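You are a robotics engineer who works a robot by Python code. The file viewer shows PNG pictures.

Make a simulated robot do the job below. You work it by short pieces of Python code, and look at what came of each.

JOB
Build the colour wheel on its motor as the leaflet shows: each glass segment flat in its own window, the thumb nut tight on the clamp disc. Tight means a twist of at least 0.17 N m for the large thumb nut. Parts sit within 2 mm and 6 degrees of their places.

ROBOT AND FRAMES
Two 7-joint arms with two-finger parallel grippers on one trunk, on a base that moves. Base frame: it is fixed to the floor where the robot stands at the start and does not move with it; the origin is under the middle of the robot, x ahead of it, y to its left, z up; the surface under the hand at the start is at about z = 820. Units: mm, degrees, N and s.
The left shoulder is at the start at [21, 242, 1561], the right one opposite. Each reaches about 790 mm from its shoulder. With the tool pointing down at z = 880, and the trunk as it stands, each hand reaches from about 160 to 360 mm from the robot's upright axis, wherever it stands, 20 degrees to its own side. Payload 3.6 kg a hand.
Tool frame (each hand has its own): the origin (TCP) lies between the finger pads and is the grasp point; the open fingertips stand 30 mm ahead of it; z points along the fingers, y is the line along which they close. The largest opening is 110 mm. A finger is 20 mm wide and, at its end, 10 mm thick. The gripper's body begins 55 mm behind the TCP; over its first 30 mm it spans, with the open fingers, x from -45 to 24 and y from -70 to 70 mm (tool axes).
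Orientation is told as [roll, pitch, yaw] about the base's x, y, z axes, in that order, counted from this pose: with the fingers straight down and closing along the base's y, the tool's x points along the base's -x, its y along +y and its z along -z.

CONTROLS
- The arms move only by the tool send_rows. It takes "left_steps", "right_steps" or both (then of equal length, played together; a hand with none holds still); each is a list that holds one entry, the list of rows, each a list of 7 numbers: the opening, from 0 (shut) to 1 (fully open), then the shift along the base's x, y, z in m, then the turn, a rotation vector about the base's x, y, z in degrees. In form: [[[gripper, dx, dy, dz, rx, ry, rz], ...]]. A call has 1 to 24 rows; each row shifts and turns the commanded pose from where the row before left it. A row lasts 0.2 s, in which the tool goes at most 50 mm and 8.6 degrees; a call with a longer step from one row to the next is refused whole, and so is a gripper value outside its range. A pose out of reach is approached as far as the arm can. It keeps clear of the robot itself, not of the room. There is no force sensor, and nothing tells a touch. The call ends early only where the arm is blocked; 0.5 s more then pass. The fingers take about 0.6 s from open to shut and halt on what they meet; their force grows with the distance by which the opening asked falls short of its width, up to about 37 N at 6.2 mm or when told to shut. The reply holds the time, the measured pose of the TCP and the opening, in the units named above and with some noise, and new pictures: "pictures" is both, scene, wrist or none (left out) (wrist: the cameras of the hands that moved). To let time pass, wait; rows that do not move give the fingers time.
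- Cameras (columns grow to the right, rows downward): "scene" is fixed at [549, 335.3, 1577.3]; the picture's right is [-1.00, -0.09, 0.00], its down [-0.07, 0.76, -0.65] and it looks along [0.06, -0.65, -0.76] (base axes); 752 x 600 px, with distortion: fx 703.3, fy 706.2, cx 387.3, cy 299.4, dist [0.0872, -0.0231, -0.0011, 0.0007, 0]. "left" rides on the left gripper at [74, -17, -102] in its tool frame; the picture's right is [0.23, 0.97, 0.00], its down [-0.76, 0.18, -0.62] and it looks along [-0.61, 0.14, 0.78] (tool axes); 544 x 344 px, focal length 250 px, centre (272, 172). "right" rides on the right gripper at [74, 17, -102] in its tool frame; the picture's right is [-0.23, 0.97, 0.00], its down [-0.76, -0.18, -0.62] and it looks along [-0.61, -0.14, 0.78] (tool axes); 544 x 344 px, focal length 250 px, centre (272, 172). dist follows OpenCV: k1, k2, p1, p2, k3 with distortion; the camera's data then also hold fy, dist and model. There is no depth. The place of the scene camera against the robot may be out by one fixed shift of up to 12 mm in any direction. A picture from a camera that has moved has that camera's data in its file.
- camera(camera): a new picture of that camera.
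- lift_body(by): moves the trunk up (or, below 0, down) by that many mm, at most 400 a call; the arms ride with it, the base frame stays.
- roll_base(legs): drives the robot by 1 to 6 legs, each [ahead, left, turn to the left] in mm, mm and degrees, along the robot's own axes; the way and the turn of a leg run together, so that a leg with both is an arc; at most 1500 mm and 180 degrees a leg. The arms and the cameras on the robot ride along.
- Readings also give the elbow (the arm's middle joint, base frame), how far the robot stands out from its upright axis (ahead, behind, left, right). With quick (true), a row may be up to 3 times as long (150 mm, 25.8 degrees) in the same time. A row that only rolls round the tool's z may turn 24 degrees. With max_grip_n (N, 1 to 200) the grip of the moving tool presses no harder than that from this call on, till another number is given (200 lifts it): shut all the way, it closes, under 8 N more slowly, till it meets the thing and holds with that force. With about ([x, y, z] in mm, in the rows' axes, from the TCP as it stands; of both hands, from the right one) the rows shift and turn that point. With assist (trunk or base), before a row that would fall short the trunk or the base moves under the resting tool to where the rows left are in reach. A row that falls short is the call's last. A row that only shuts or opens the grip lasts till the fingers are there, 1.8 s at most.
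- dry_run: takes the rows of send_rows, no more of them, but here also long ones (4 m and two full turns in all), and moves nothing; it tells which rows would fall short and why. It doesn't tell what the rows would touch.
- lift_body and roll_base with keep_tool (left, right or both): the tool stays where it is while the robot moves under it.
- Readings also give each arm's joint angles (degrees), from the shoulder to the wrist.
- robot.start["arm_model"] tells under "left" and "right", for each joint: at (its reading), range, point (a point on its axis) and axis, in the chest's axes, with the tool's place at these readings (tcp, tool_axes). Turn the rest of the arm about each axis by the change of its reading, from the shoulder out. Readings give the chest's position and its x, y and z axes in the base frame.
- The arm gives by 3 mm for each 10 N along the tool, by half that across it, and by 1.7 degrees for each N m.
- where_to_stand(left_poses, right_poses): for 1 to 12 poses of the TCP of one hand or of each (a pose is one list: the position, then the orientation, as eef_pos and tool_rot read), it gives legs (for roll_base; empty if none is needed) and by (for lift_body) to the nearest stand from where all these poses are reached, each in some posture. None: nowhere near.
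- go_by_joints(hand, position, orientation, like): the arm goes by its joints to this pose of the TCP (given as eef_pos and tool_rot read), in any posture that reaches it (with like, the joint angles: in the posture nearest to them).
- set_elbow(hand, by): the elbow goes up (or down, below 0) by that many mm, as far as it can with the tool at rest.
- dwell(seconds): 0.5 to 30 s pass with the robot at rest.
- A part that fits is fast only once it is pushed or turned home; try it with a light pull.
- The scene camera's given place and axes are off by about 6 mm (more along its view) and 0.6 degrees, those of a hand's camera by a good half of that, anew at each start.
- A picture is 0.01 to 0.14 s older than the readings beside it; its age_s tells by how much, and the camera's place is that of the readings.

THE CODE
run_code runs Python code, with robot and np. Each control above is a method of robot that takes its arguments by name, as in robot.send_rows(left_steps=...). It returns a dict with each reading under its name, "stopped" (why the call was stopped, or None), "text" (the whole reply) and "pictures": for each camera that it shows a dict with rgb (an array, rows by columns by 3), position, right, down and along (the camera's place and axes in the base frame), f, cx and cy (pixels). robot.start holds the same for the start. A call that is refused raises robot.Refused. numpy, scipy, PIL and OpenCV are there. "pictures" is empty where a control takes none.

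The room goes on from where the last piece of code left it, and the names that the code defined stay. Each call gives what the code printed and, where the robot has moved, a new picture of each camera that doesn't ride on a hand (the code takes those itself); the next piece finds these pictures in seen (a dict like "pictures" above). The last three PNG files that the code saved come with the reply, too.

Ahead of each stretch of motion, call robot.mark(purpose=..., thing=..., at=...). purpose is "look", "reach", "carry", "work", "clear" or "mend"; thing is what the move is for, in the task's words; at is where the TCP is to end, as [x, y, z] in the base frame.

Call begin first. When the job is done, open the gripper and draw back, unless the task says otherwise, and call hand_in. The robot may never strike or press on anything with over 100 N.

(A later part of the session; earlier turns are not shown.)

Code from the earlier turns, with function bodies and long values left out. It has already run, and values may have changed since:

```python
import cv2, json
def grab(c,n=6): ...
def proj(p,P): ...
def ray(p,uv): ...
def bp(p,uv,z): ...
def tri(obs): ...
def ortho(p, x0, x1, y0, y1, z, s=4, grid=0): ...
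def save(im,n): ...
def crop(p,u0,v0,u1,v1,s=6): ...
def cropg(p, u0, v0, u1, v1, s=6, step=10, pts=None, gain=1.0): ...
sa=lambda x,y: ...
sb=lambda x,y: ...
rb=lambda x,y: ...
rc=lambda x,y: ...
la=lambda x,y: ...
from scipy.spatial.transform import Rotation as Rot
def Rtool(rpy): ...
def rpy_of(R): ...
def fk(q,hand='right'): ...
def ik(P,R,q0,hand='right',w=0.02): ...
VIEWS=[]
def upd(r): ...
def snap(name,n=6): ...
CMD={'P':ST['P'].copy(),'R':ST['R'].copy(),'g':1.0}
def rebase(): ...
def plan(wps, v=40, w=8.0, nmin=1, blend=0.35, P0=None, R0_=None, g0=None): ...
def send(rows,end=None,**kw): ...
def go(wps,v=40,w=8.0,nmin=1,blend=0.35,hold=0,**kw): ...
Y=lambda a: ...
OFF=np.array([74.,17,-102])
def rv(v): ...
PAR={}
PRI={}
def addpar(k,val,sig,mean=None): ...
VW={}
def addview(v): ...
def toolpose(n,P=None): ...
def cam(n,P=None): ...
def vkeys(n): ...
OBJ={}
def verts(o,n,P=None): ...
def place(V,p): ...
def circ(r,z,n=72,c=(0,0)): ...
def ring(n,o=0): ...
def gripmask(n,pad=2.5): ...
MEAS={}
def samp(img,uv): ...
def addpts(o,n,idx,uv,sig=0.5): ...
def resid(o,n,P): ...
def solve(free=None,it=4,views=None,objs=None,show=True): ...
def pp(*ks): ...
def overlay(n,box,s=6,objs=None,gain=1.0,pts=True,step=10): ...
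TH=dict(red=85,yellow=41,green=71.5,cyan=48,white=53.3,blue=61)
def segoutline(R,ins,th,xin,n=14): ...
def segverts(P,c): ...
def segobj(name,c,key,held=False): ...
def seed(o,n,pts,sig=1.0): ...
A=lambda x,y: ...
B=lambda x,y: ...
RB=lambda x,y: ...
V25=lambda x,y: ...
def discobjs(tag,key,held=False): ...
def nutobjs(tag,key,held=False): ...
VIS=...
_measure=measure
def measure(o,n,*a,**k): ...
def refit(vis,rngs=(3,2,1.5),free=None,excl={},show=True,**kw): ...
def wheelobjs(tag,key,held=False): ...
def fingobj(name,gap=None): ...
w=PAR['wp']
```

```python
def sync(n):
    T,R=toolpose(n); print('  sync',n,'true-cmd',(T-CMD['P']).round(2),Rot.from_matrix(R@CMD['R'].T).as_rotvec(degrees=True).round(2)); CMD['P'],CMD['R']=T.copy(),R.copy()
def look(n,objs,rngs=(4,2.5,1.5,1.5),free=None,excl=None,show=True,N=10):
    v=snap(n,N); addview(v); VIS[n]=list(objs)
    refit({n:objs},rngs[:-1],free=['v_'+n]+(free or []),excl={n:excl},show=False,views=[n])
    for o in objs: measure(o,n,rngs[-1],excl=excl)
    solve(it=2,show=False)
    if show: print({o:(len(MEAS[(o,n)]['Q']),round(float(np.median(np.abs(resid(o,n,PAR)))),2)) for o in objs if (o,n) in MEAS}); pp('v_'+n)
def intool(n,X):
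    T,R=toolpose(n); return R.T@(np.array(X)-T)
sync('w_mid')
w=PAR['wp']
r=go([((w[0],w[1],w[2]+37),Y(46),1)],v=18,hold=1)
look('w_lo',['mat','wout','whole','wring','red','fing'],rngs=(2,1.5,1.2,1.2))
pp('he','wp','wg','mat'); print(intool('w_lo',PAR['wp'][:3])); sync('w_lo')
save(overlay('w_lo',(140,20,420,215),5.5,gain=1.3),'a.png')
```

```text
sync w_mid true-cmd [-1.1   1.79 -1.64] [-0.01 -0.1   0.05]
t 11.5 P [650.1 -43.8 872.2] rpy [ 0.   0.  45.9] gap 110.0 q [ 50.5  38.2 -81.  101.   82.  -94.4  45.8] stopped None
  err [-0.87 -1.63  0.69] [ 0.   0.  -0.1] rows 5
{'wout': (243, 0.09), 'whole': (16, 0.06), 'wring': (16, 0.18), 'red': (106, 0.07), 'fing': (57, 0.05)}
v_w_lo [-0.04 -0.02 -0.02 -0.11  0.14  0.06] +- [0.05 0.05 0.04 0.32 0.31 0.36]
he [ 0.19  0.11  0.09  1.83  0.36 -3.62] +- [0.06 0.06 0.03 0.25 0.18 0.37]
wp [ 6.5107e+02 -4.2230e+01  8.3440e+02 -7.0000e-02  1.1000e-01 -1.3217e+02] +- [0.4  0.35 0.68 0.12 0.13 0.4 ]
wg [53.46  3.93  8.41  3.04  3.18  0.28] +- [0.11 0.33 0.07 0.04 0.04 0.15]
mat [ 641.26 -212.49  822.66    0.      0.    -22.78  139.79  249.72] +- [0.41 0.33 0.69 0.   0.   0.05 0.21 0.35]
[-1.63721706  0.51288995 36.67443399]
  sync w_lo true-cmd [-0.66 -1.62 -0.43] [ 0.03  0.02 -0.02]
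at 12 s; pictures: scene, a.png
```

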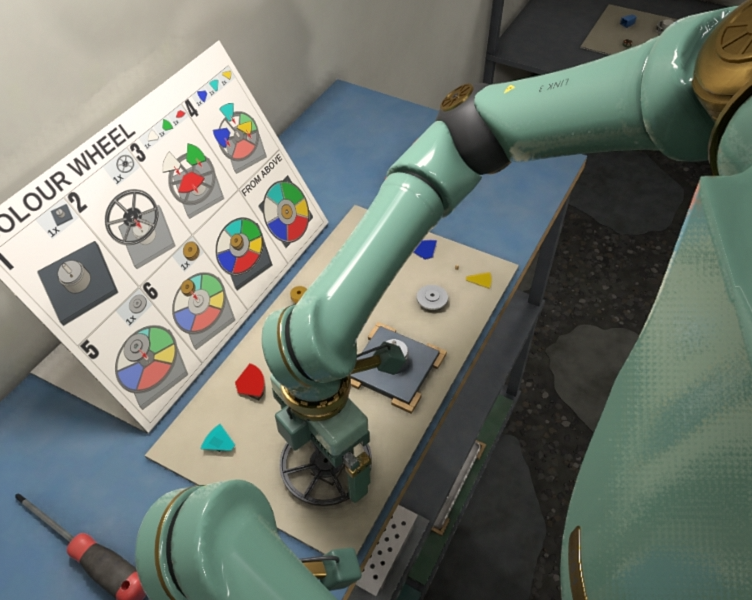

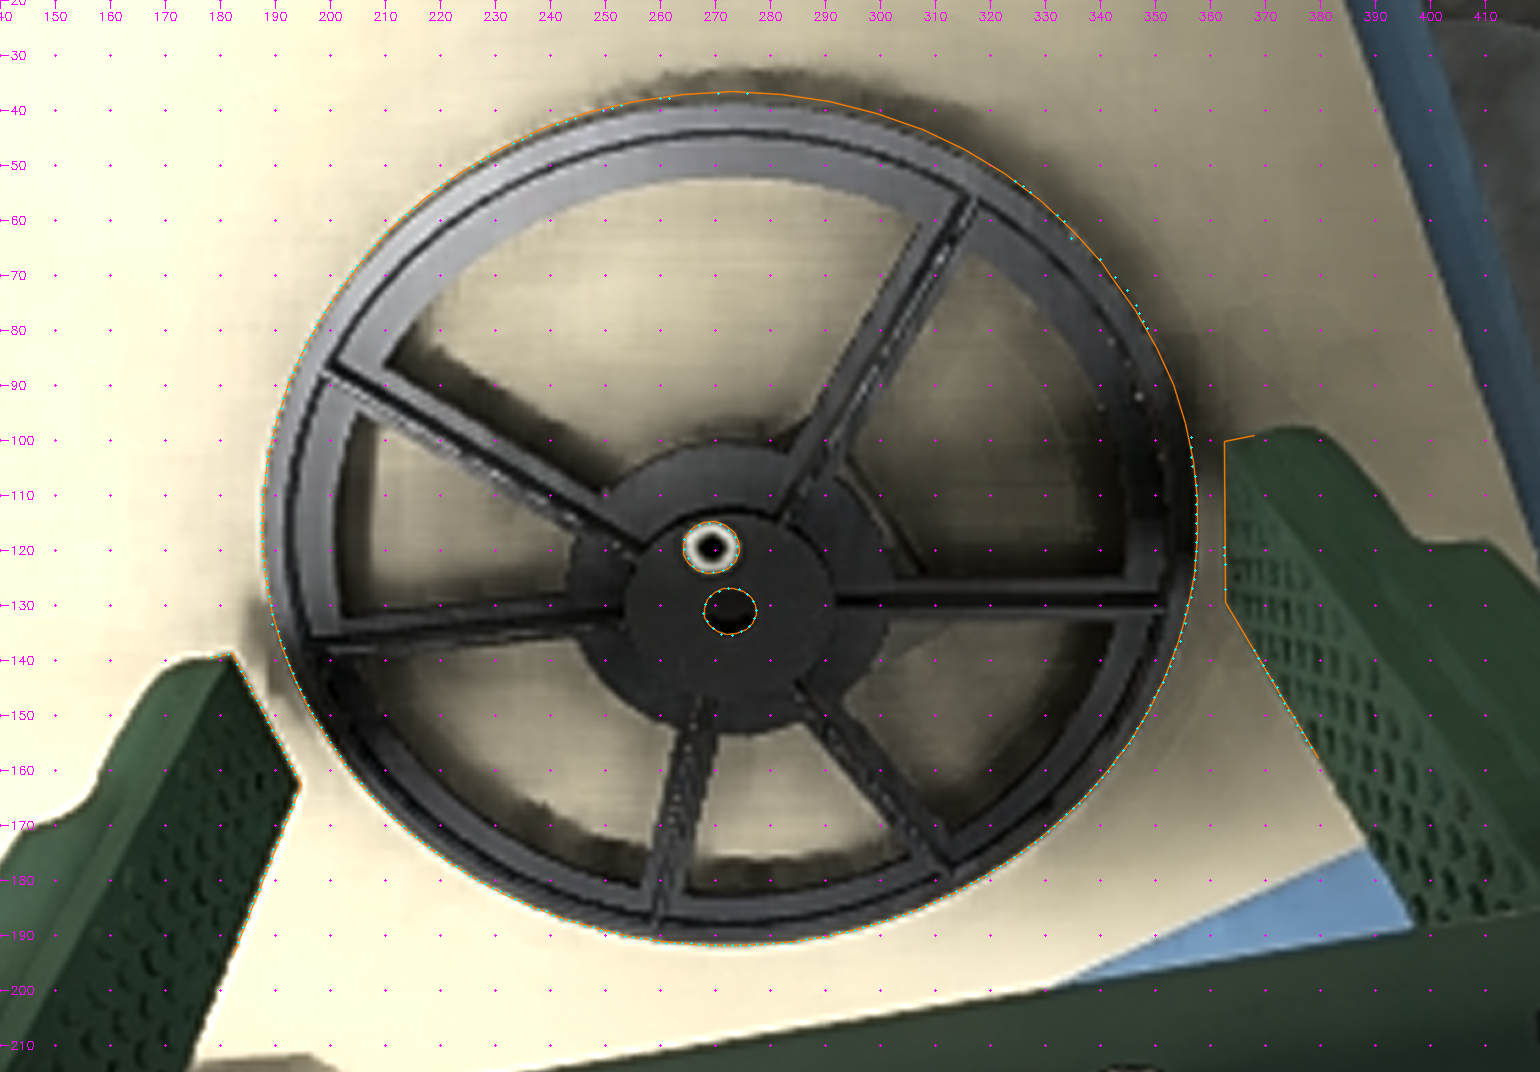

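```python
w=PAR['wp']
r=go([((w[0],w[1],w[2]+33),Y(46),1),((w[0],w[1],w[2]+22),Y(46),1)],v=5,hold=1)
look('w_at',['wout','whole','wring','red','fing'],rngs=(2,1.5,1.2,1.2))
pp('wp'); print(intool('w_at',PAR['wp'][:3])); sync('w_at')
save(overlay('w_at',(140,20,420,215),5.5,gain=1.3),'a.png')
```

```text
t 12.8 P [651.8 -39.9 858.6] rpy [ 0.  0. 46.] gap 110.0 q [ 49.3  36.6 -81.3  98.2  80.  -92.5  44.4] stopped None
  err [0.73 2.33 2.2 ] [0. 0. 0.] rows 6
{'wout': (181, 0.1), 'whole': (16, 0.05), 'wring': (16, 0.14), 'red': (104, 0.08), 'fing': (43, 0.08)}
v_w_at [ 0.05  0.05  0.01 -0.15 -0.07 -0.61] +- [0.05 0.05 0.04 0.29 0.27 0.31]
wp [ 6.5112e+02 -4.2250e+01  8.3468e+02 -7.0000e-02  9.0000e-02 -1.3222e+02] +- [0.36 0.31 0.61 0.1  0.11 0.33]
[ 2.20227456 -1.27724383 21.8042487 ]
  sync w_at true-cmd [0.64 2.46 0.08] [-0.02 -0.04 -0.  ]
at 13 s; pictures: scene, a.png
```

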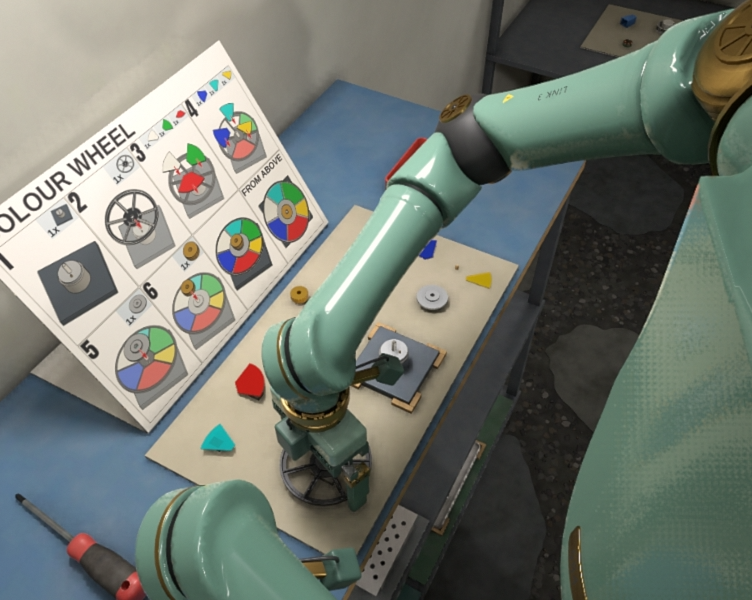

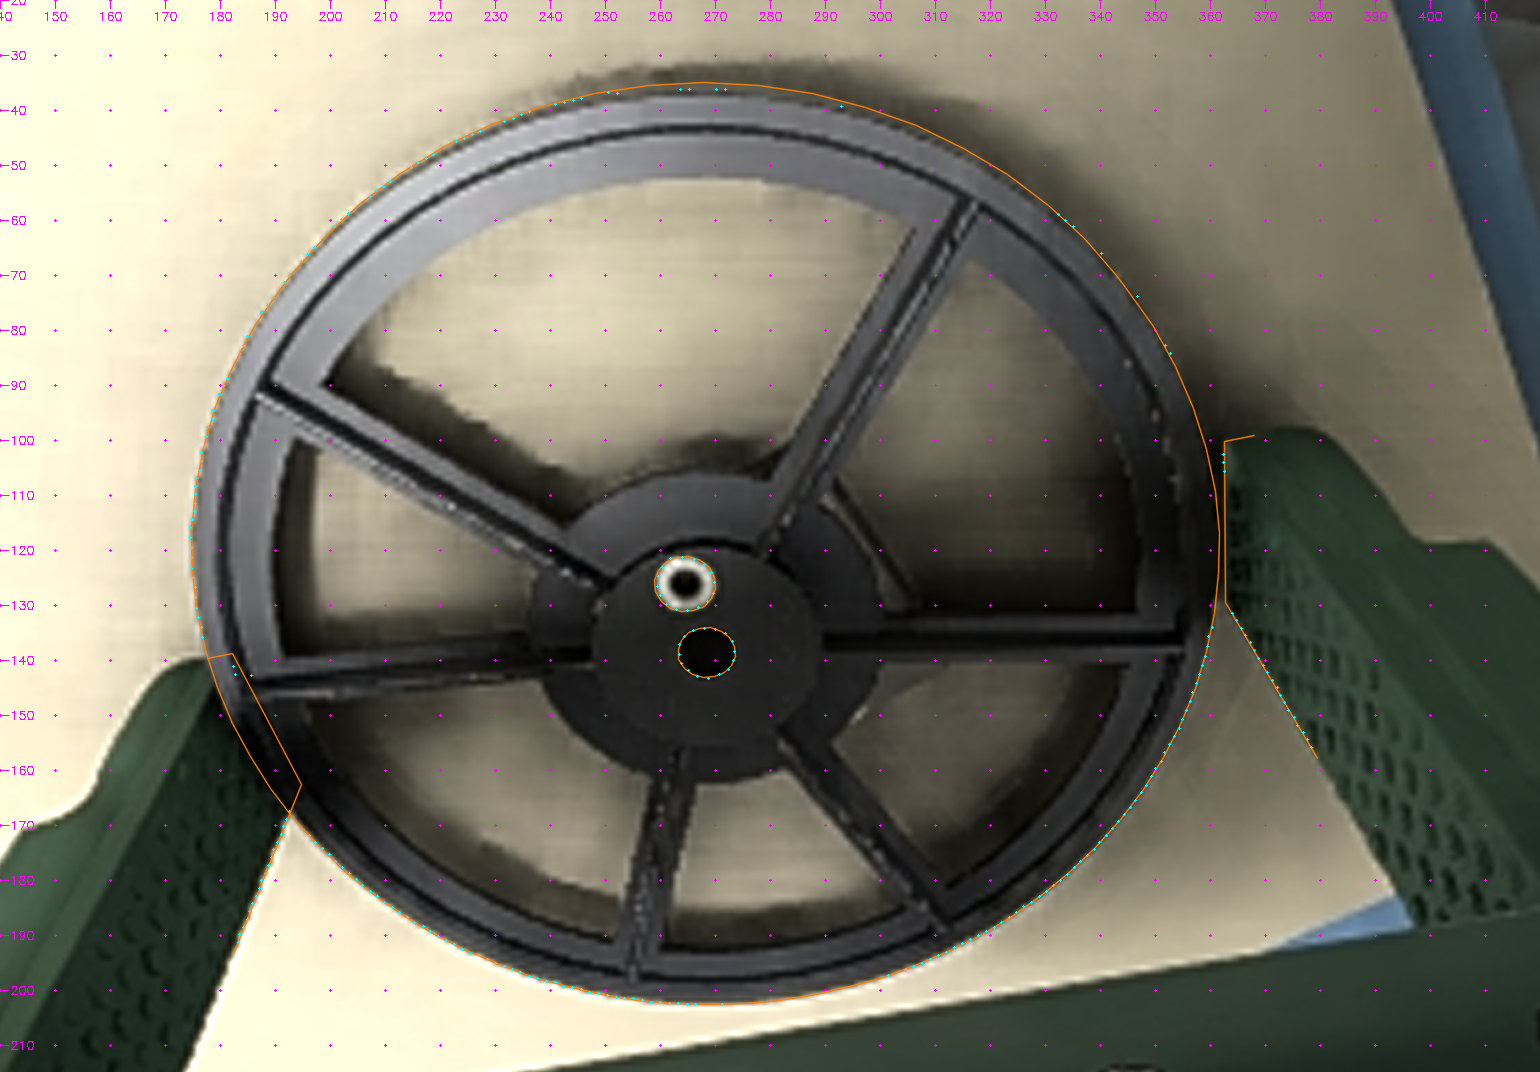

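```python
for k in [('fing','w_at'),('fing','w_lo')]: MEAS.pop(k,None)
r=robot.dwell(seconds=0.5); upd(r); print(r['text'])
look('w_at2',['wout','whole','wring','red'],rngs=(3,1.5,1.2,1.2))
print(intool('w_at2',PAR['wp'][:3]), toolpose('w_at2')[0]-toolpose('w_at')[0])
for n in ['w_mid','w_lo','w_at','w_at2']:
    v=VW[n]; T,R=toolpose(n); print(n,T.round(2),(v['T']-T).round(2),(v['position']-R@OFF-T).round(2))
```

```text
t 13.3 P [651.8 -40.  858.6] rpy [ 0.2  0.  46. ] gap 110.0 q [ 49.3  36.6 -81.3  98.3  80.  -92.5  44.4] stopped None
t: 13.3
left_eef_pos: [679.4, 167.0, 926.9]
left_tool_rot: [0.0, 0.0, -0.1]
left_finger_gap: 109.8
left_joint angles: [23.6, -8.6, -28.8, 91.2, 63.3, -148.6, 91.5]
left_elbow: [444.8, 309.7, 1033.4]
right_eef_pos: [651.8, -40.0, 858.6]
right_tool_rot: [0.2, 0.0, 46.0]
right_finger_gap: 110.0
right_joint angles: [49.3, 36.6, -81.3, 98.3, 80.0, -92.5, 44.4]
right_elbow: [506.0, -275.1, 1125.2]
trunk travel left (down, up): [-424.0, 339.0]
robot x, y, heading: [268.6, 129.5, -0.3]
stands out: [458.0, 326.0, 302.0, 473.0]
chest position: [292.0, 129.6, 1311.0]
chest axes: [[0.9982, -0.0044, -0.0593], [0.0044, 1.0, 0.0001], [0.0593, -0.0004, 0.9982]]
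{'wout': (174, 0.08), 'whole': (16, 0.07), 'wring': (16, 0.12), 'red': (103, 0.06)}
v_w_at2 [ 0.04  0.03  0.02 -0.4  -0.06 -0.47] +- [0.05 0.05 0.04 0.26 0.25 0.27]
[ 1.87793868 -1.47103897 21.83925498] [-0.37431669 -0.11057252  0.02540925]
w_mid [653.09 -47.31 909.84] [ 0.81 -0.39  1.66] [-0.93  0.56  0.17]
w_lo [650.44 -43.77 871.44] [-0.34 -0.03  0.76] [ 0.24 -0.34 -0.92]
w_at [651.8  -39.77 856.61] [ 0.   -0.13  1.99] [ 0.02  0.23 -0.17]
w_at2 [651.43 -39.88 856.63] [ 0.37 -0.12  1.97] [ 0.34  0.22 -0.19]
at 13 s; pictures: scene
```

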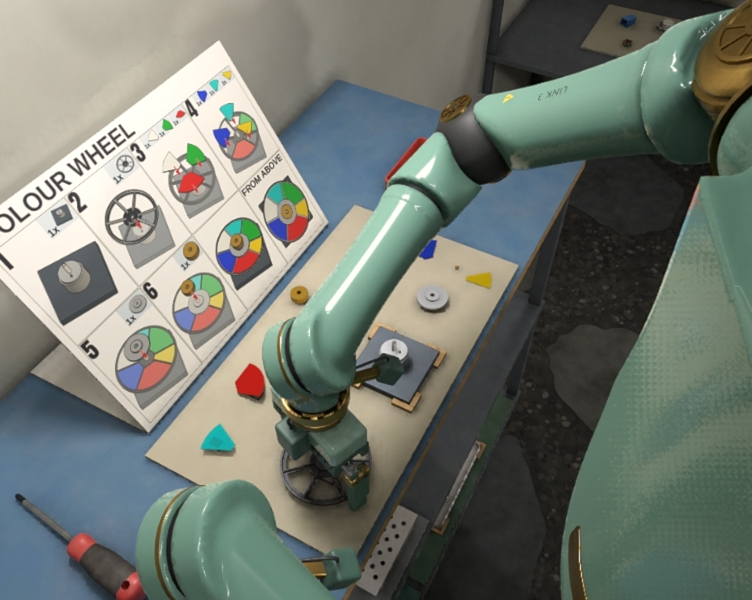

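```python
sync('w_at2')
d=CMD['R']@np.array([0.8,-1.2,0])
r=go([(CMD['P']+d,None,0.9)],nmin=2,hold=4,max_grip_n=20)
addpar('wh',[1,0,-21.8,0,0,-132.2-46],[5,5,5,3,3,5]); wheelobjs('H','wh',True); OBJ['woutH']['chan']=[.5,.5,0]
PAR['wh'][:2]=[-1,0]
look('w_grip',['red','woutH','wholeH','wringH'],rngs=(3,2,1.5,1.2),free=['wh'])
pp('wh'); sync('w_grip')
save(overlay('w_grip',(140,20,420,215),5.5,gain=1.3),'a.png')
```

```text
sync w_at2 true-cmd [-0.29 -0.1   0.15] [-0.01 -0.03 -0.02]
t 14.9 P [653.2 -42.5 858.1] rpy [ 0.3  0.  46. ] gap 106.2 q [ 49.3  36.9 -81.2  98.2  80.  -92.3  44.1] stopped None
  err [ 1.47 -1.21  1.46] [0.24 0.28 0.02] rows 6
{'red': (103, 0.06), 'woutH': (167, 0.08), 'wholeH': (16, 0.07), 'wringH': (16, 0.08)}
v_w_grip [-0.02 -0.02  0.01 -0.07 -0.17  0.09] +- [0.06 0.06 0.06 0.38 0.27 0.35]
wh [-1.8900e+00 -1.6000e-01 -2.1090e+01  6.5000e-01  3.2000e-01 -1.7847e+02] +- [0.25 0.09 0.46 0.14 0.17 0.54]
  sync w_grip true-cmd [ 0.18 -1.05 -0.26] [ 0.13  0.11 -0.02]
at 15 s; pictures: scene, a.png
```

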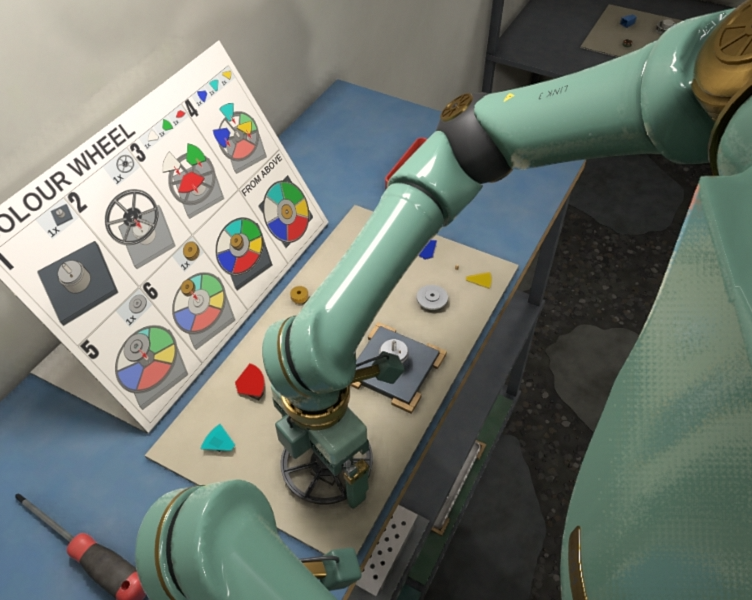

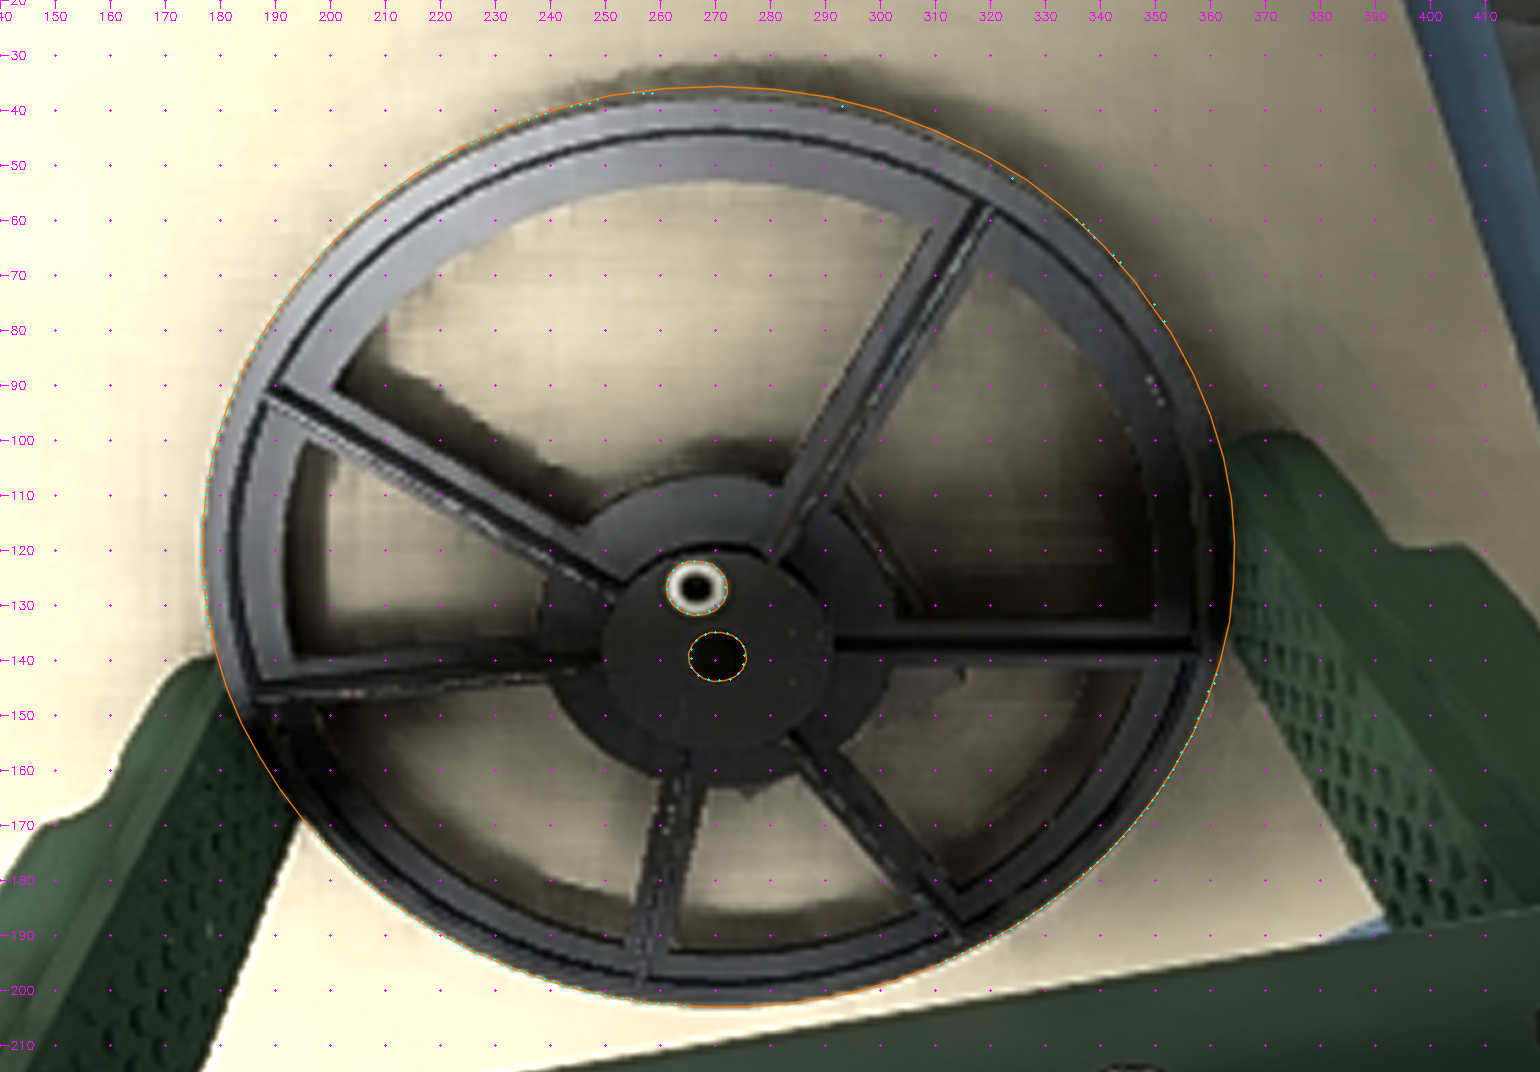

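```python
pl=PAR['plate']; print(pl)
robot.mark(purpose='carry',thing='wheel',at=[float(pl[0]),float(pl[1]),884])
P=CMD['P']
r=go([(P+[0,0,40],None,None,25),((pl[0],pl[1],965),Y(-24.4),None)],hold=1)
v=snap('m_hi',12); addview(v)
save(overlay('m_hi',(150,0,400,215),6,objs=['plate','rotor','shaft','pin','woutH','wholeH','wringH'],gain=1.1),'a.png')
save(cropg(v,240,45,315,115,16),'b.png')
```

```text
[ 584.14196286 -188.49245157  833.71809278    0.            0.
  -22.88124602   44.25490899   44.39662328]
t 17.9 P [ 584.9 -187.8  966.5] rpy [  0.    0.1 -24.2] gap 106.2 q [ 50.9  72.2 -75.  126.6  91.9 -92.3 107. ] stopped None
  err [0.76 0.69 1.5 ] [0.04 0.09 0.2 ] rows 13
at 18 s; pictures: scene, a.png, b.png
```

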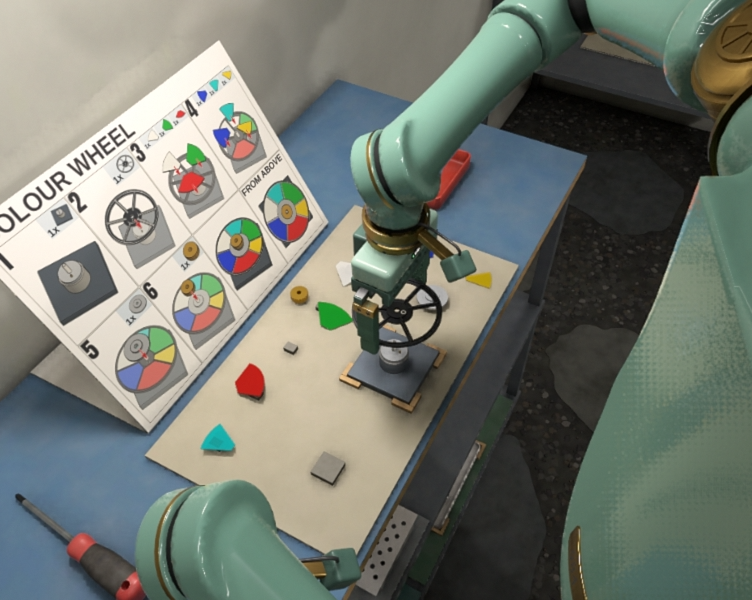

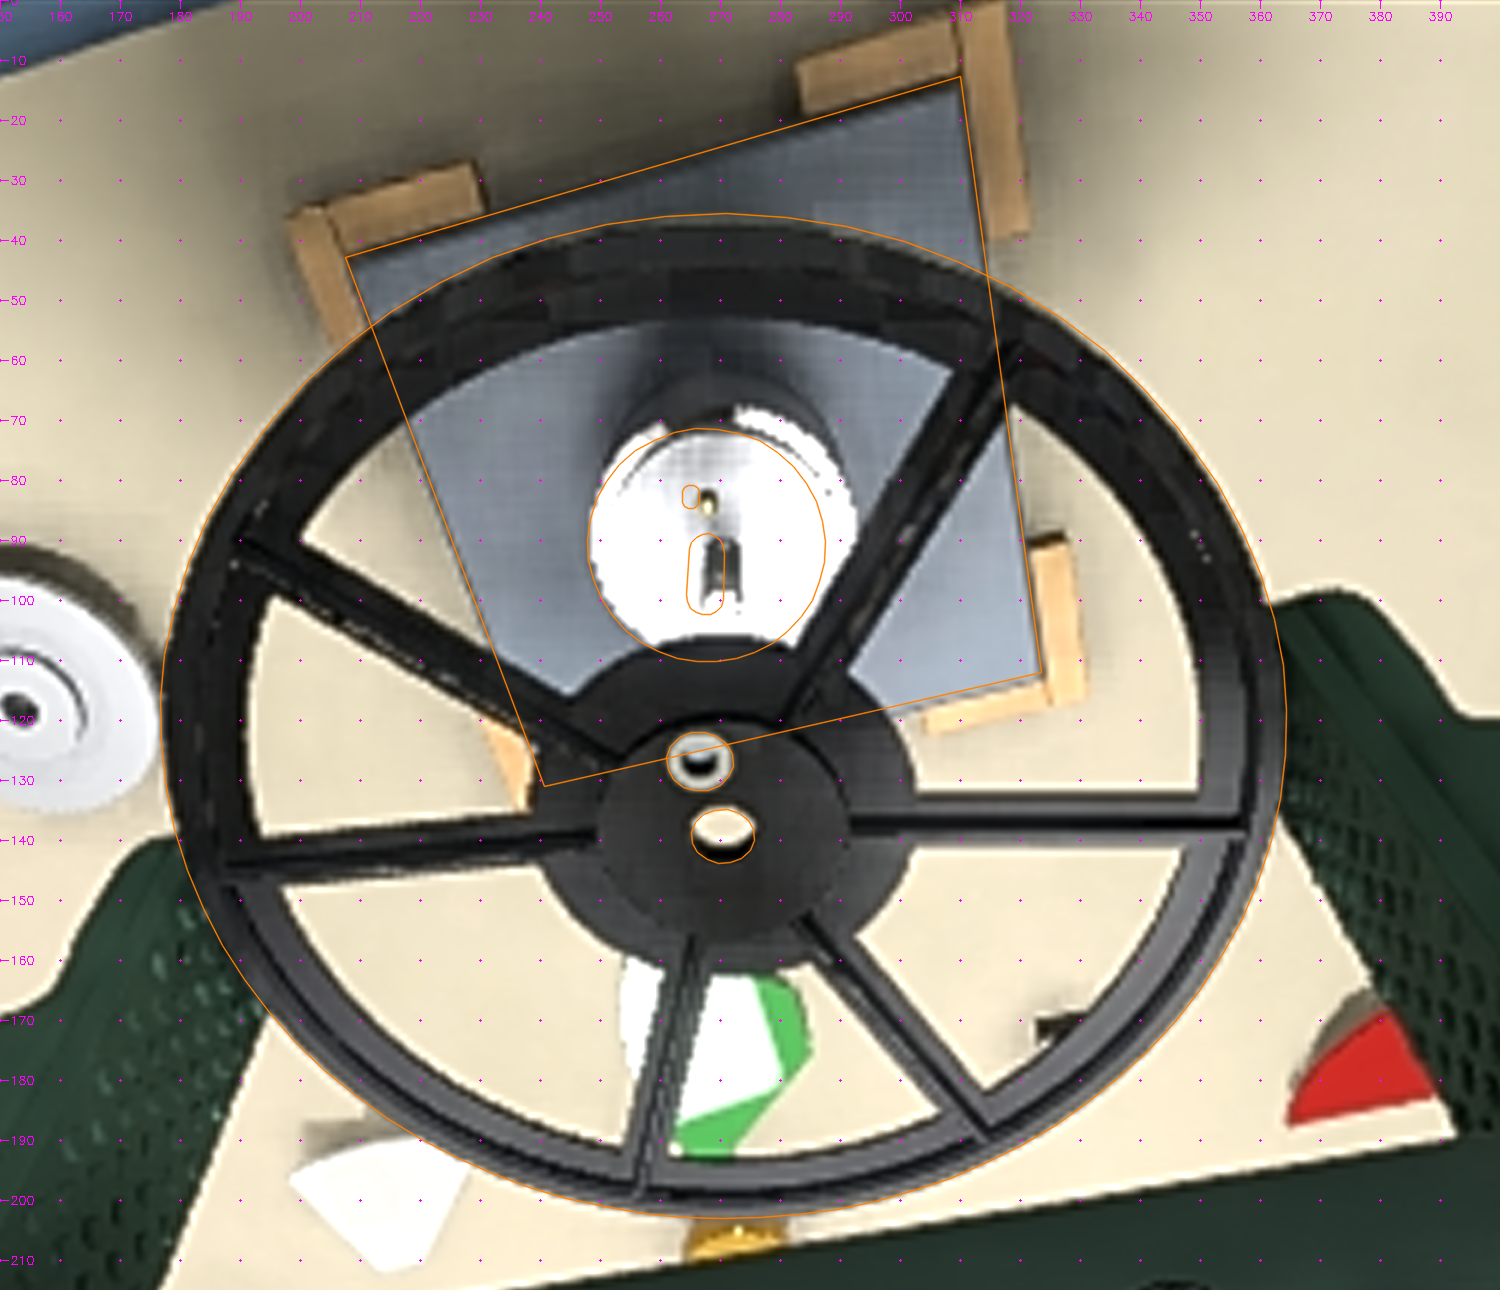

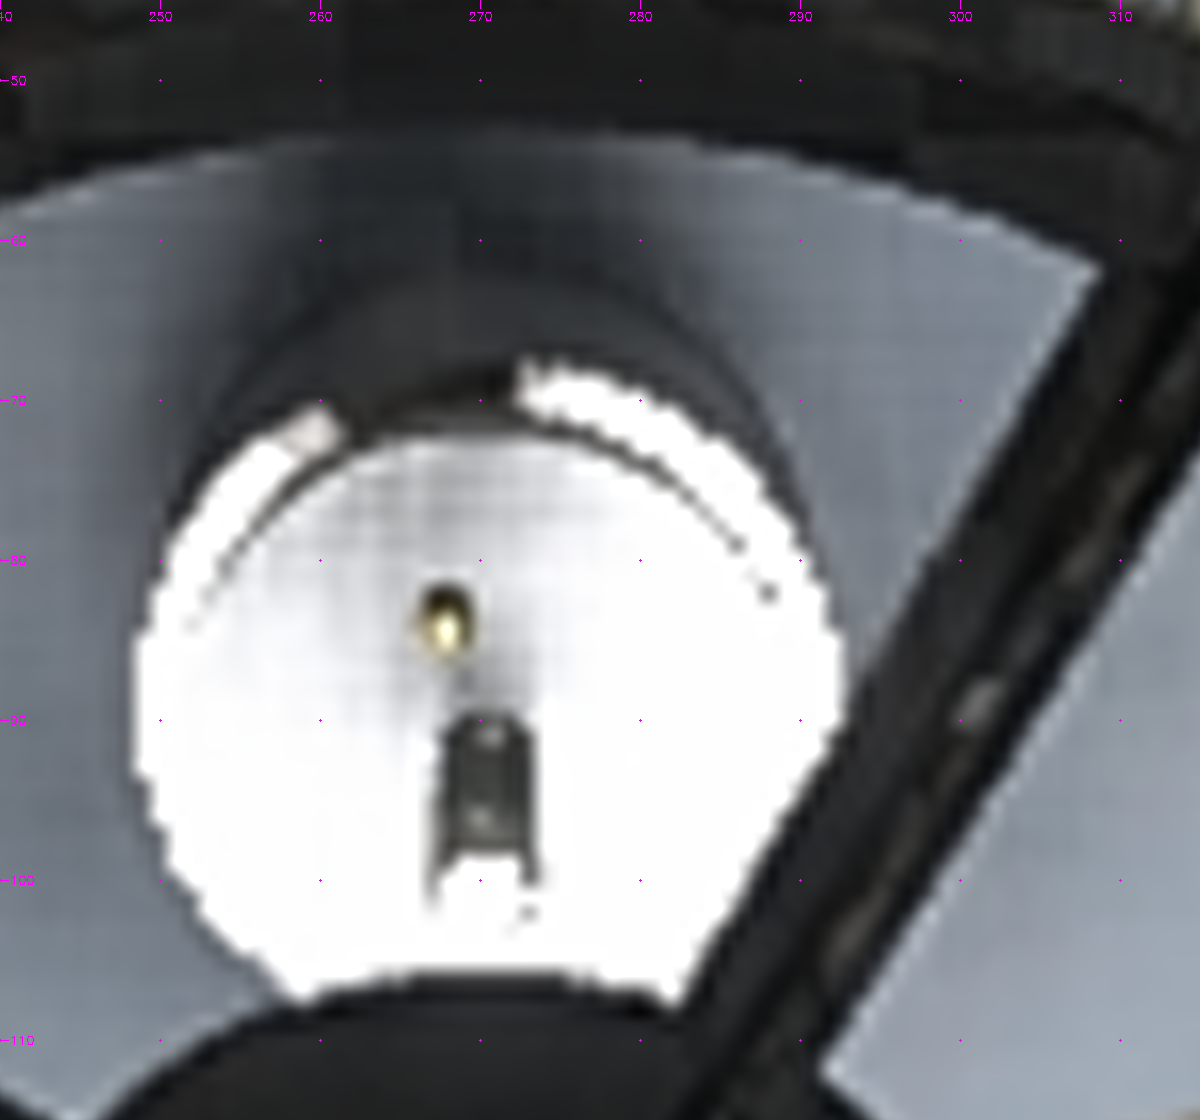

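```python
addpar('ws',[42.5,83.5,155,203,256.3,317.5],[2]*6)   # spoke angles from the pin hole
addpar('wl',[46,19,2.5,1.5],[1,1,.5,.5])  # ledge R, hub ledge R, spoke half width, ledge depth
NA=8
def winverts(P):
    Ro,Ri,h,d=P['wl']; s=np.radians(np.r_[P['ws'][-1]-360,P['ws']]); O=[]
    for k in range(6):
        a=np.linspace(s[k]+np.arcsin(h/Ro),s[k+1]-np.arcsin(h/Ro),NA*2+1); b=np.linspace(s[k+1]-np.arcsin(h/Ri),s[k]+np.arcsin(h/Ri),NA+1)
        O.append(np.vstack([np.c_[Ro*np.cos(a),Ro*np.sin(a)],np.c_[Ri*np.cos(b),Ri*np.sin(b)]]))
    O=np.vstack(O); return np.vstack([np.c_[O,np.full(len(O),-d)],np.c_[O,np.full(len(O),-P['wg'][1])]])
NW=3*NA+2
def winedges(o,n,wins=range(6)):
    uv=proj(cam(n),verts(o,n)); E=[]; T=6*NW
    for k in wins:
        idx=np.arange(k*NW,(k+1)*NW); sg=np.sign(cv2.contourArea(uv[idx].astype(np.float32),True))
        for i,j in ring(NW,k*NW):
            if sg>0: i,j=j,i      # normal points into the window
            d=uv[j]-uv[i]; nn=np.array([d[1],-d[0]])
            E.append((i+T,j+T) if (uv[i+T]-uv[i])@nn>0 else (i,j))
    return E
def winobj(tag,key,held=False):
    M=(lambda V:V*[-1,1,-1]) if held else (lambda V:V)
    OBJ['win'+tag]=dict(keys=[key,'wg','ws','wl'],held=held,fn=lambda P:M(place(winverts(P),P[key])),chan=[.33,.33,.33],pol=1,thr=25,edgefn=winedges,edges=[])
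winobj('H','wh',True); winobj('','wp')
_m2=measure
WINS={}
def measure(o,n,*a,**k):
    if 'edgefn' in OBJ[o]: OBJ[o]['edges']=OBJ[o]['edgefn'](o,n,WINS.get(n,range(6)))
    _m2(o,n,*a,**k)
for k in [k for k in MEAS if k[1]=='w_grip' and k[0]!='red']: del MEAS[k]
def wheelmask(n,o='winH',out='woutH'):
    c=cam(n); m=np.zeros(VW[n]['rgb'].shape[:2],np.uint8); uv=proj(c,verts(o,n))
    cv2.fillConvexPoly(m,cv2.convexHull(np.round(proj(c,verts(out,n))).astype(np.int32)),1)
    for k in range(6): cv2.fillPoly(m,[np.round(uv[k*NW:(k+1)*NW]).astype(np.int32)],0)
    m=cv2.dilate(m,np.ones((7,7),np.uint8))
    return lambda Q: m[Q[:,1].round().astype(int),Q[:,0].round().astype(int)]==0
n='m_hi'; PAR['mp'][:3]=[PAR['plate'][0],PAR['plate'][1],859]
OBJ['woutH']['thr']=25; OBJ['woutH']['chan']=[.33,.33,.33]
OBJ['shaft'].update(chan=[.33,.33,.33],pol=1,thr=40); OBJ['pin'].update(chan=[0,.3,.7],pol=1,thr=40)
OBJ['plate'].update(thr=18)
for rng in (2.5,2,1.5,1.2):
    for o in ['woutH','winH','wringH']: measure(o,n,rng)
    km=wheelmask(n)
    for o in ['white','red','disc','dhole','mat','plate']: measure(o,n,rng,keep=km)
    measure('plate','S0',1.5); measure('rotor','S0',1.5)
    measure('rotor',n,rng,keep=lambda Q:km(Q)&((Q[:,1]>97)|((Q[:,1]<76)&(Q[:,0]>262)&(Q[:,0]<272))))
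    measure('shaft',n,rng,keep=lambda Q:Q[:,1]<98.5); measure('pin',n,min(rng,2),keep=lambda Q:Q[:,1]<84.5)
    for m_ in ['w_mid','w_lo','w_at','w_at2']: measure('win',m_,min(rng,1.5)); measure('wout',m_,1.2,thr=30)
    solve(it=3,show=rng==1.2)
pp('he','mat','wh','wp','wg','ws','wl','mp','mg','plate','v_m_hi')
save(overlay('m_hi',(130,0,400,215),6,gain=1.1),'a.png'); save(overlay('m_hi',(240,55,305,115),16),'b.png')
```

```text
{'mat/S0': (240, 0.12), 'mat/start': (198, 0.09), 'mat/rolled': (90, 0.07), 'mat/w_hi': (88, 0.04), 'blue/S0': (41, 0.07), 'blue/start': (37, 0.05), 'yellow/S0': (45, 0.04), 'yellow/start': (4, 0.56), 'white/S0': (43, 0.08), 'white/start': (32, 0.09), 'white/rolled': (47, 0.12), 'green/S0': (50, 0.08), 'green/start': (34, 0.12), 'green/rolled': (52, 0.13), 'red/S0': (50, 0.06), 'red/rolled': (53, 0.08), 'red/w_hi': (45, 0.08), 'cyan/S0': (50, 0.04), 'cyan/rolled': (45, 0.06), 'cyan/w_mid': (38, 0.06), 'plate/S0': (158, 0.1), 'plate/start': (3, 0.14), 'whole/S0': (16, 0.12), 'wring/S0': (16, 0.28), 'rotor/S0': (36, 0.07), 'disc/S0': (46, 0.19), 'dhole/S0': (16, 0.07), 'nut/S0': (40, 0.08), 'nhole/S0': (16, 0.13), 'disc/start': (48, 0.16), 'dhole/start': (16, 0.29), 'nut/start': (38, 0.13), 'nhole/rolled': (16, 0.16), 'wring/w_hi': (16, 0.31), 'cyan/w_hi': (36, 0.08), 'wout/w_mid': (173, 0.08), 'whole/w_mid': (16, 0.11), 'wring/w_mid': (16, 0.06), 'red/w_mid': (94, 0.06), 'nhole/start': (2, 0.09), 'fing/start': (73, 0.09), 'fing/rolled': (79, 0.09), 'fing/w_hi': (79, 0.07), 'fing/w_mid': (74, 0.06), 'whole/w_hi': (15, 0.13), 'wout/w_hi': (97, 0.25), 'wout/start': (78, 0.1), 'wout/w_lo': (200, 0.08), 'whole/w_lo': (16, 0.07), 'wring/w_lo': (16, 0.09), 'red/w_lo': (106, 0.05), 'wout/w_at': (150, 0.08), 'whole/w_at': (16, 0.07), 'wring/w_at': (16, 0.1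), 'red/w_at': (104, 0.07), 'wout/w_at2': (148, 0.08), 'whole/w_at2': (16, 0.07), 'wring/w_at2': (16, 0.11), 'red/w_at2': (103, 0.06), 'red/w_grip': (103, 0.06), 'woutH/m_hi': (197, 0.09), 'winH/m_hi': (533, 0.19), 'wringH/m_hi': (16, 0.12), 'white/m_hi': (27, 0.04), 'red/m_hi': (11, 0.05), 'disc/m_hi': (52, 0.14), 'dhole/m_hi': (16, 0.16), 'mat/m_hi': (81, 0.02), 'plate/m_hi': (135, 0.13), 'rotor/m_hi': (12, 0.29), 'shaft/m_hi': (15, 0.12), 'pin/m_hi': (11, 0.04), 'win/w_mid': (157, 0.14), 'win/w_lo': (171, 0.12), 'win/w_at': (164, 0.11), 'win/w_at2': (186, 0.11)}
he [ 0.16  0.13  0.1   1.97  0.33 -3.67] +- [0.05 0.05 0.03 0.22 0.15 0.35]
mat [ 641.56 -212.44  823.09    0.      0.    -22.77  139.71  249.54] +- [0.33 0.25 0.54 0.   0.   0.05 0.18 0.29]
wh [  -1.77   -0.23  -21.13    0.72    0.18 -178.66] +- [0.24 0.07 0.43 0.13 0.14 0.25]
wp [ 6.5135e+02 -4.2340e+01  8.3479e+02 -4.0000e-02  1.2000e-01 -1.3259e+02] +- [0.3  0.24 0.53 0.08 0.09 0.24]
wg [53.45  3.59  8.45  3.05  3.1   0.27] +- [0.09 0.12 0.05 0.03 0.02 0.09]
ws [ 41.94  85.48 153.96 201.76 257.9  318.01] +- [0.26 0.28 0.27 0.28 0.29 0.23]
wl [46.43 19.34  2.71  2.26] +- [0.09 0.07 0.04 0.14]
mp [ 584.37 -188.94  860.96    0.      0.    156.48] +- [0.3  0.28 0.62 0.   0.   0.77]
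mg [17.13  2.74 17.    8.32  1.43  2.58 45.   26.    3.  ] +- [0.06 0.07 3.   0.17 0.09 0.82 3.   5.   1.  ]
plate [ 584.57 -188.53  834.93    0.      0.    -22.75   44.5    44.95] +- [0.29 0.26 0.59 0.   0.   0.1  0.09 0.09]
v_m_hi [ 0.01  0.   -0.03 -0.99  0.48  0.49] +- [0.04 0.05 0.04 0.24 0.29 0.23]
at 18 s; pictures: a.png, b.png
```

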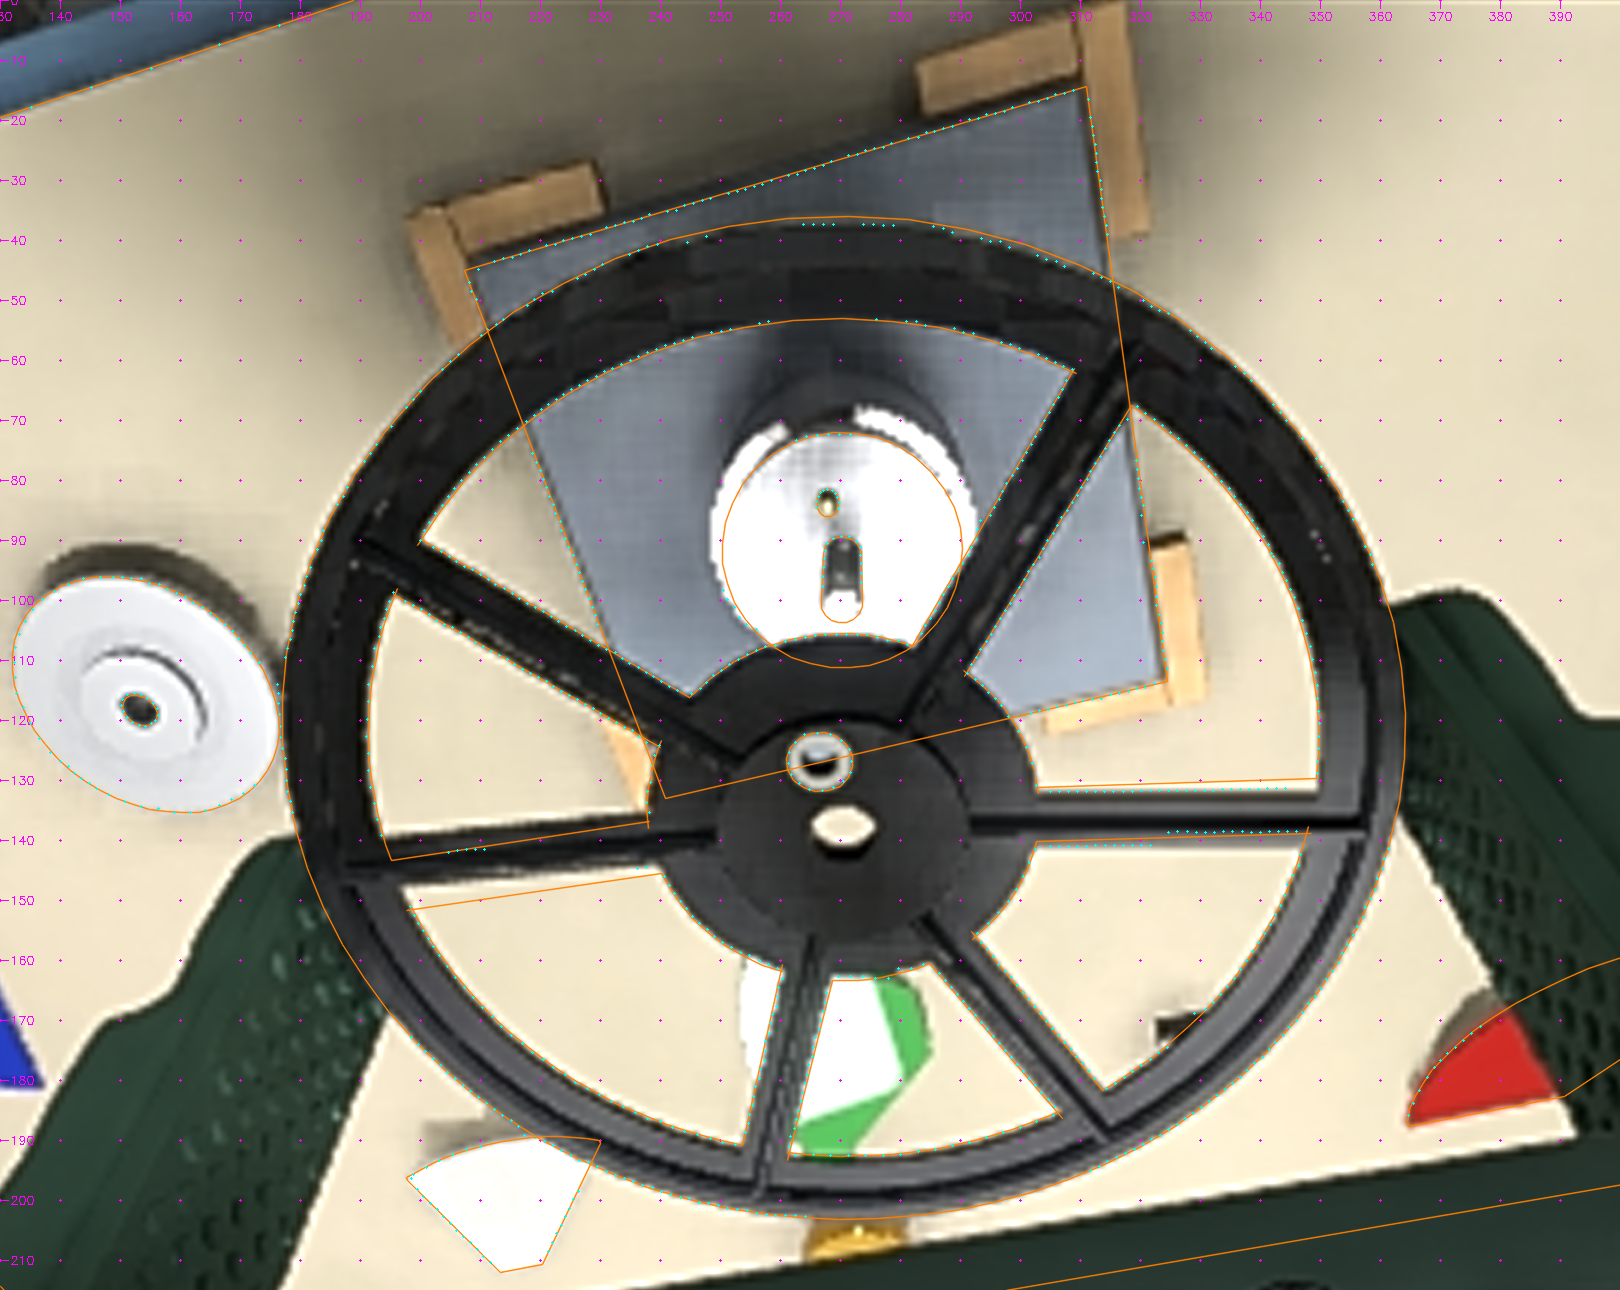

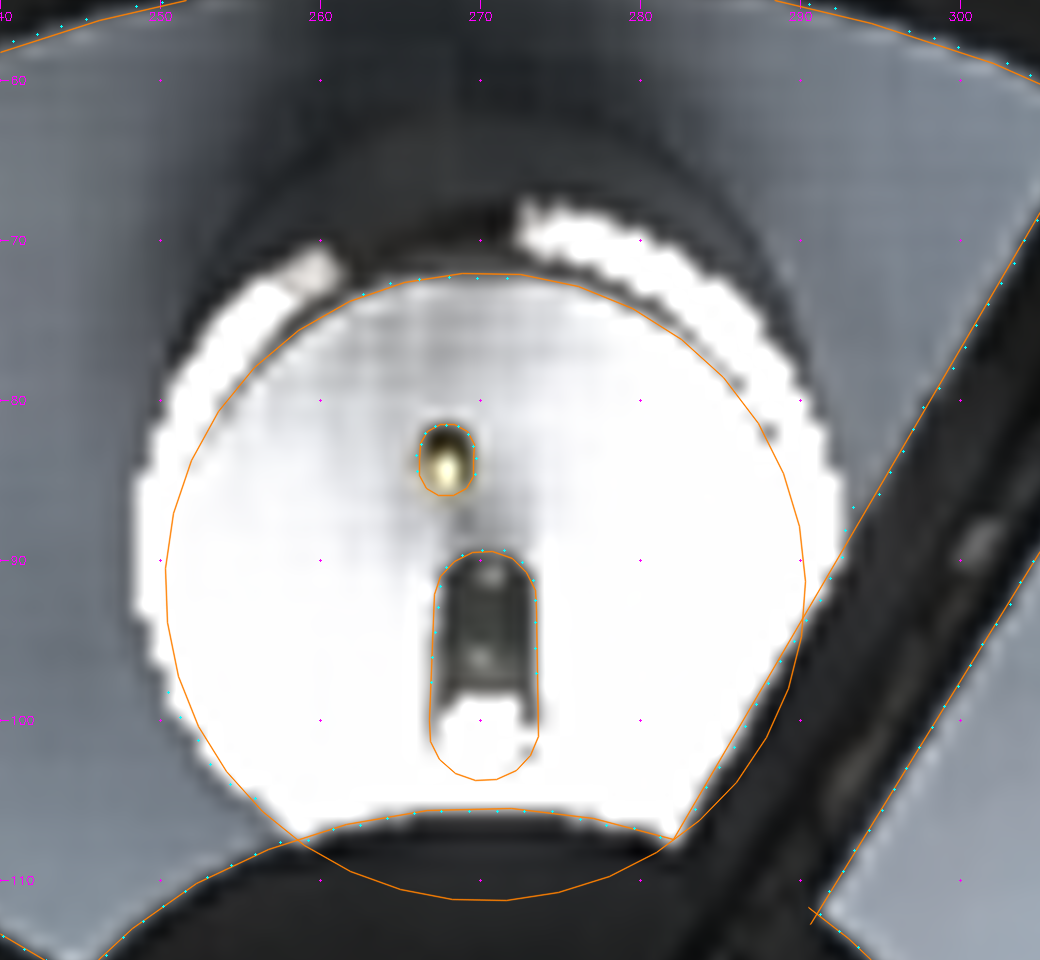

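```python
addpar('ws',[42,82,154,202,256,318],[.3]*6); PAR['mg'][2]=17.7; PRI['mg'][0][2]=17.7
n='m_hi'
for rng in (1.5,1.2):
    for o in ['woutH','winH','wringH']: measure(o,n,rng)
    for m_ in ['w_mid','w_lo','w_at','w_at2']: measure('win',m_,rng); measure('wout',m_,1.2,thr=30)
    solve(it=3,show=False)
pp('he','wh','wg','ws','wl','mp','mg','plate','v_m_hi'); print(np.median(np.abs(resid('winH',n,PAR))))
sync(n)
MH=np.diag([-1.,1,-1])
def heldR(p): return MH@rv([p[3],p[4],0])@rv([0,0,p[5]])
def toolfor(key,Pobj,Robj):
    p=PAR[key]; R=Robj@heldR(p).T; return np.array(Pobj)-R@(MH@p[:3]),R
mp=PAR['mp']; Rw=rv([0,0,157.0])
T,R=toolfor('wh',[mp[0],mp[1],mp[2]+17.7+2.5+3.5],Rw); print(T,rpy_of(R))
r=go([(T,R,None)],v=22,hold=2)
v=snap('m_lo',12); addview(v)
def fitheld(n,rngs=(2.5,1.5,1.2),objs=('white','red','disc','dhole','mat','plate','green','blue','nut')):
    for rng in rngs:
        for o in ['woutH','winH','wringH']: measure(o,n,min(rng,1.5))
        km=wheelmask(n)
        for o in objs: measure(o,n,rng,keep=km)
        solve(it=2,free=['v_'+n,'wh'],views=[n],show=rng==rngs[-1])
fitheld('m_lo'); pp('wh','v_m_lo')
def where(n,key):
    T,R=toolpose(n); p=PAR[key]; Ro=R@heldR(p); return T+R@(MH@p[:3]),Ro
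X,Ro=where('m_lo','wh'); print('wheel-shaft',(X-mp[:3]).round(2),Rot.from_matrix(Ro).as_euler('xyz',degrees=True).round(2))
print(toolpose('m_lo')[0]-CMD['P'])
save(overlay('m_lo',(100,0,440,215),4.6,gain=1.1),'a.png')
```

```text
he [ 0.16  0.13  0.1   1.97  0.33 -3.67] +- [0.05 0.05 0.03 0.22 0.15 0.35]
wh [-1.7900e+00 -2.3000e-01 -2.1120e+01  7.1000e-01  1.4000e-01 -1.7867e+02] +- [0.24 0.07 0.43 0.12 0.15 0.14]
wg [53.43  3.69  8.44  3.05  3.09  0.26] +- [0.09 0.11 0.05 0.03 0.02 0.09]
ws [ 41.9   82.03 154.04 201.92 256.02 318.04] +- [0.15 0.16 0.14 0.15 0.19 0.13]
wl [46.45 19.27  2.72  2.11] +- [0.09 0.07 0.03 0.12]
mp [ 584.37 -188.94  860.97    0.      0.    156.48] +- [0.3  0.28 0.62 0.   0.   0.77]
mg [17.13  2.74 17.7   8.32  1.43  2.58 45.   26.    3.  ] +- [0.06 0.07 3.   0.17 0.09 0.82 3.   5.   1.  ]
plate [ 584.57 -188.54  834.94    0.      0.    -22.75   44.5    44.95] +- [0.29 0.26 0.59 0.   0.   0.1  0.09 0.09]
v_m_hi [ 0.01  0.   -0.03 -0.99  0.47  0.49] +- [0.04 0.05 0.04 0.24 0.29 0.23]
0.16592421511423802
  sync m_hi true-cmd [-1.02  1.86  0.89] [-0.15  0.1   0.19]
[ 586.15012116 -189.20267745  905.79120706] [ -0.71078852  -0.14148762 -24.32624298]
t 19.2 P [ 587.6 -190.6  906.8] rpy [ -0.6  -0.1 -24.6] gap 106.2 q [ 44.9  67.4 -77.1 118.3  82.3 -84.9 103.2] stopped None
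  err [ 1.45 -1.4   1.01] [ 0.12 -0.01 -0.27] rows 6
{'woutH/m_lo': (191, 0.09), 'winH/m_lo': (515, 0.17), 'wringH/m_lo': (16, 0.11), 'disc/m_lo': (76, 0.28), 'dhole/m_lo': (16, 0.29), 'mat/m_lo': (34, 0.06), 'plate/m_lo': (105, 0.19), 'blue/m_lo': (66, 0.11)}
wh [-1.7500e+00 -2.2000e-01 -2.1150e+01  6.9000e-01  1.6000e-01 -1.7865e+02] +- [0.05 0.04 0.09 0.11 0.12 0.08]
v_m_lo [ 0.   -0.04  0.01  0.16  1.49 -0.14] +- [0.03 0.05 0.02 0.08 0.06 0.11]
wheel-shaft [ 3.000e-01 -2.000e-02  2.366e+01] [-5.0000e-02 -1.0000e-01  1.5669e+02]
[ 0.28570693 -0.06055865 -0.01952086]
at 19 s; pictures: scene, a.png
```

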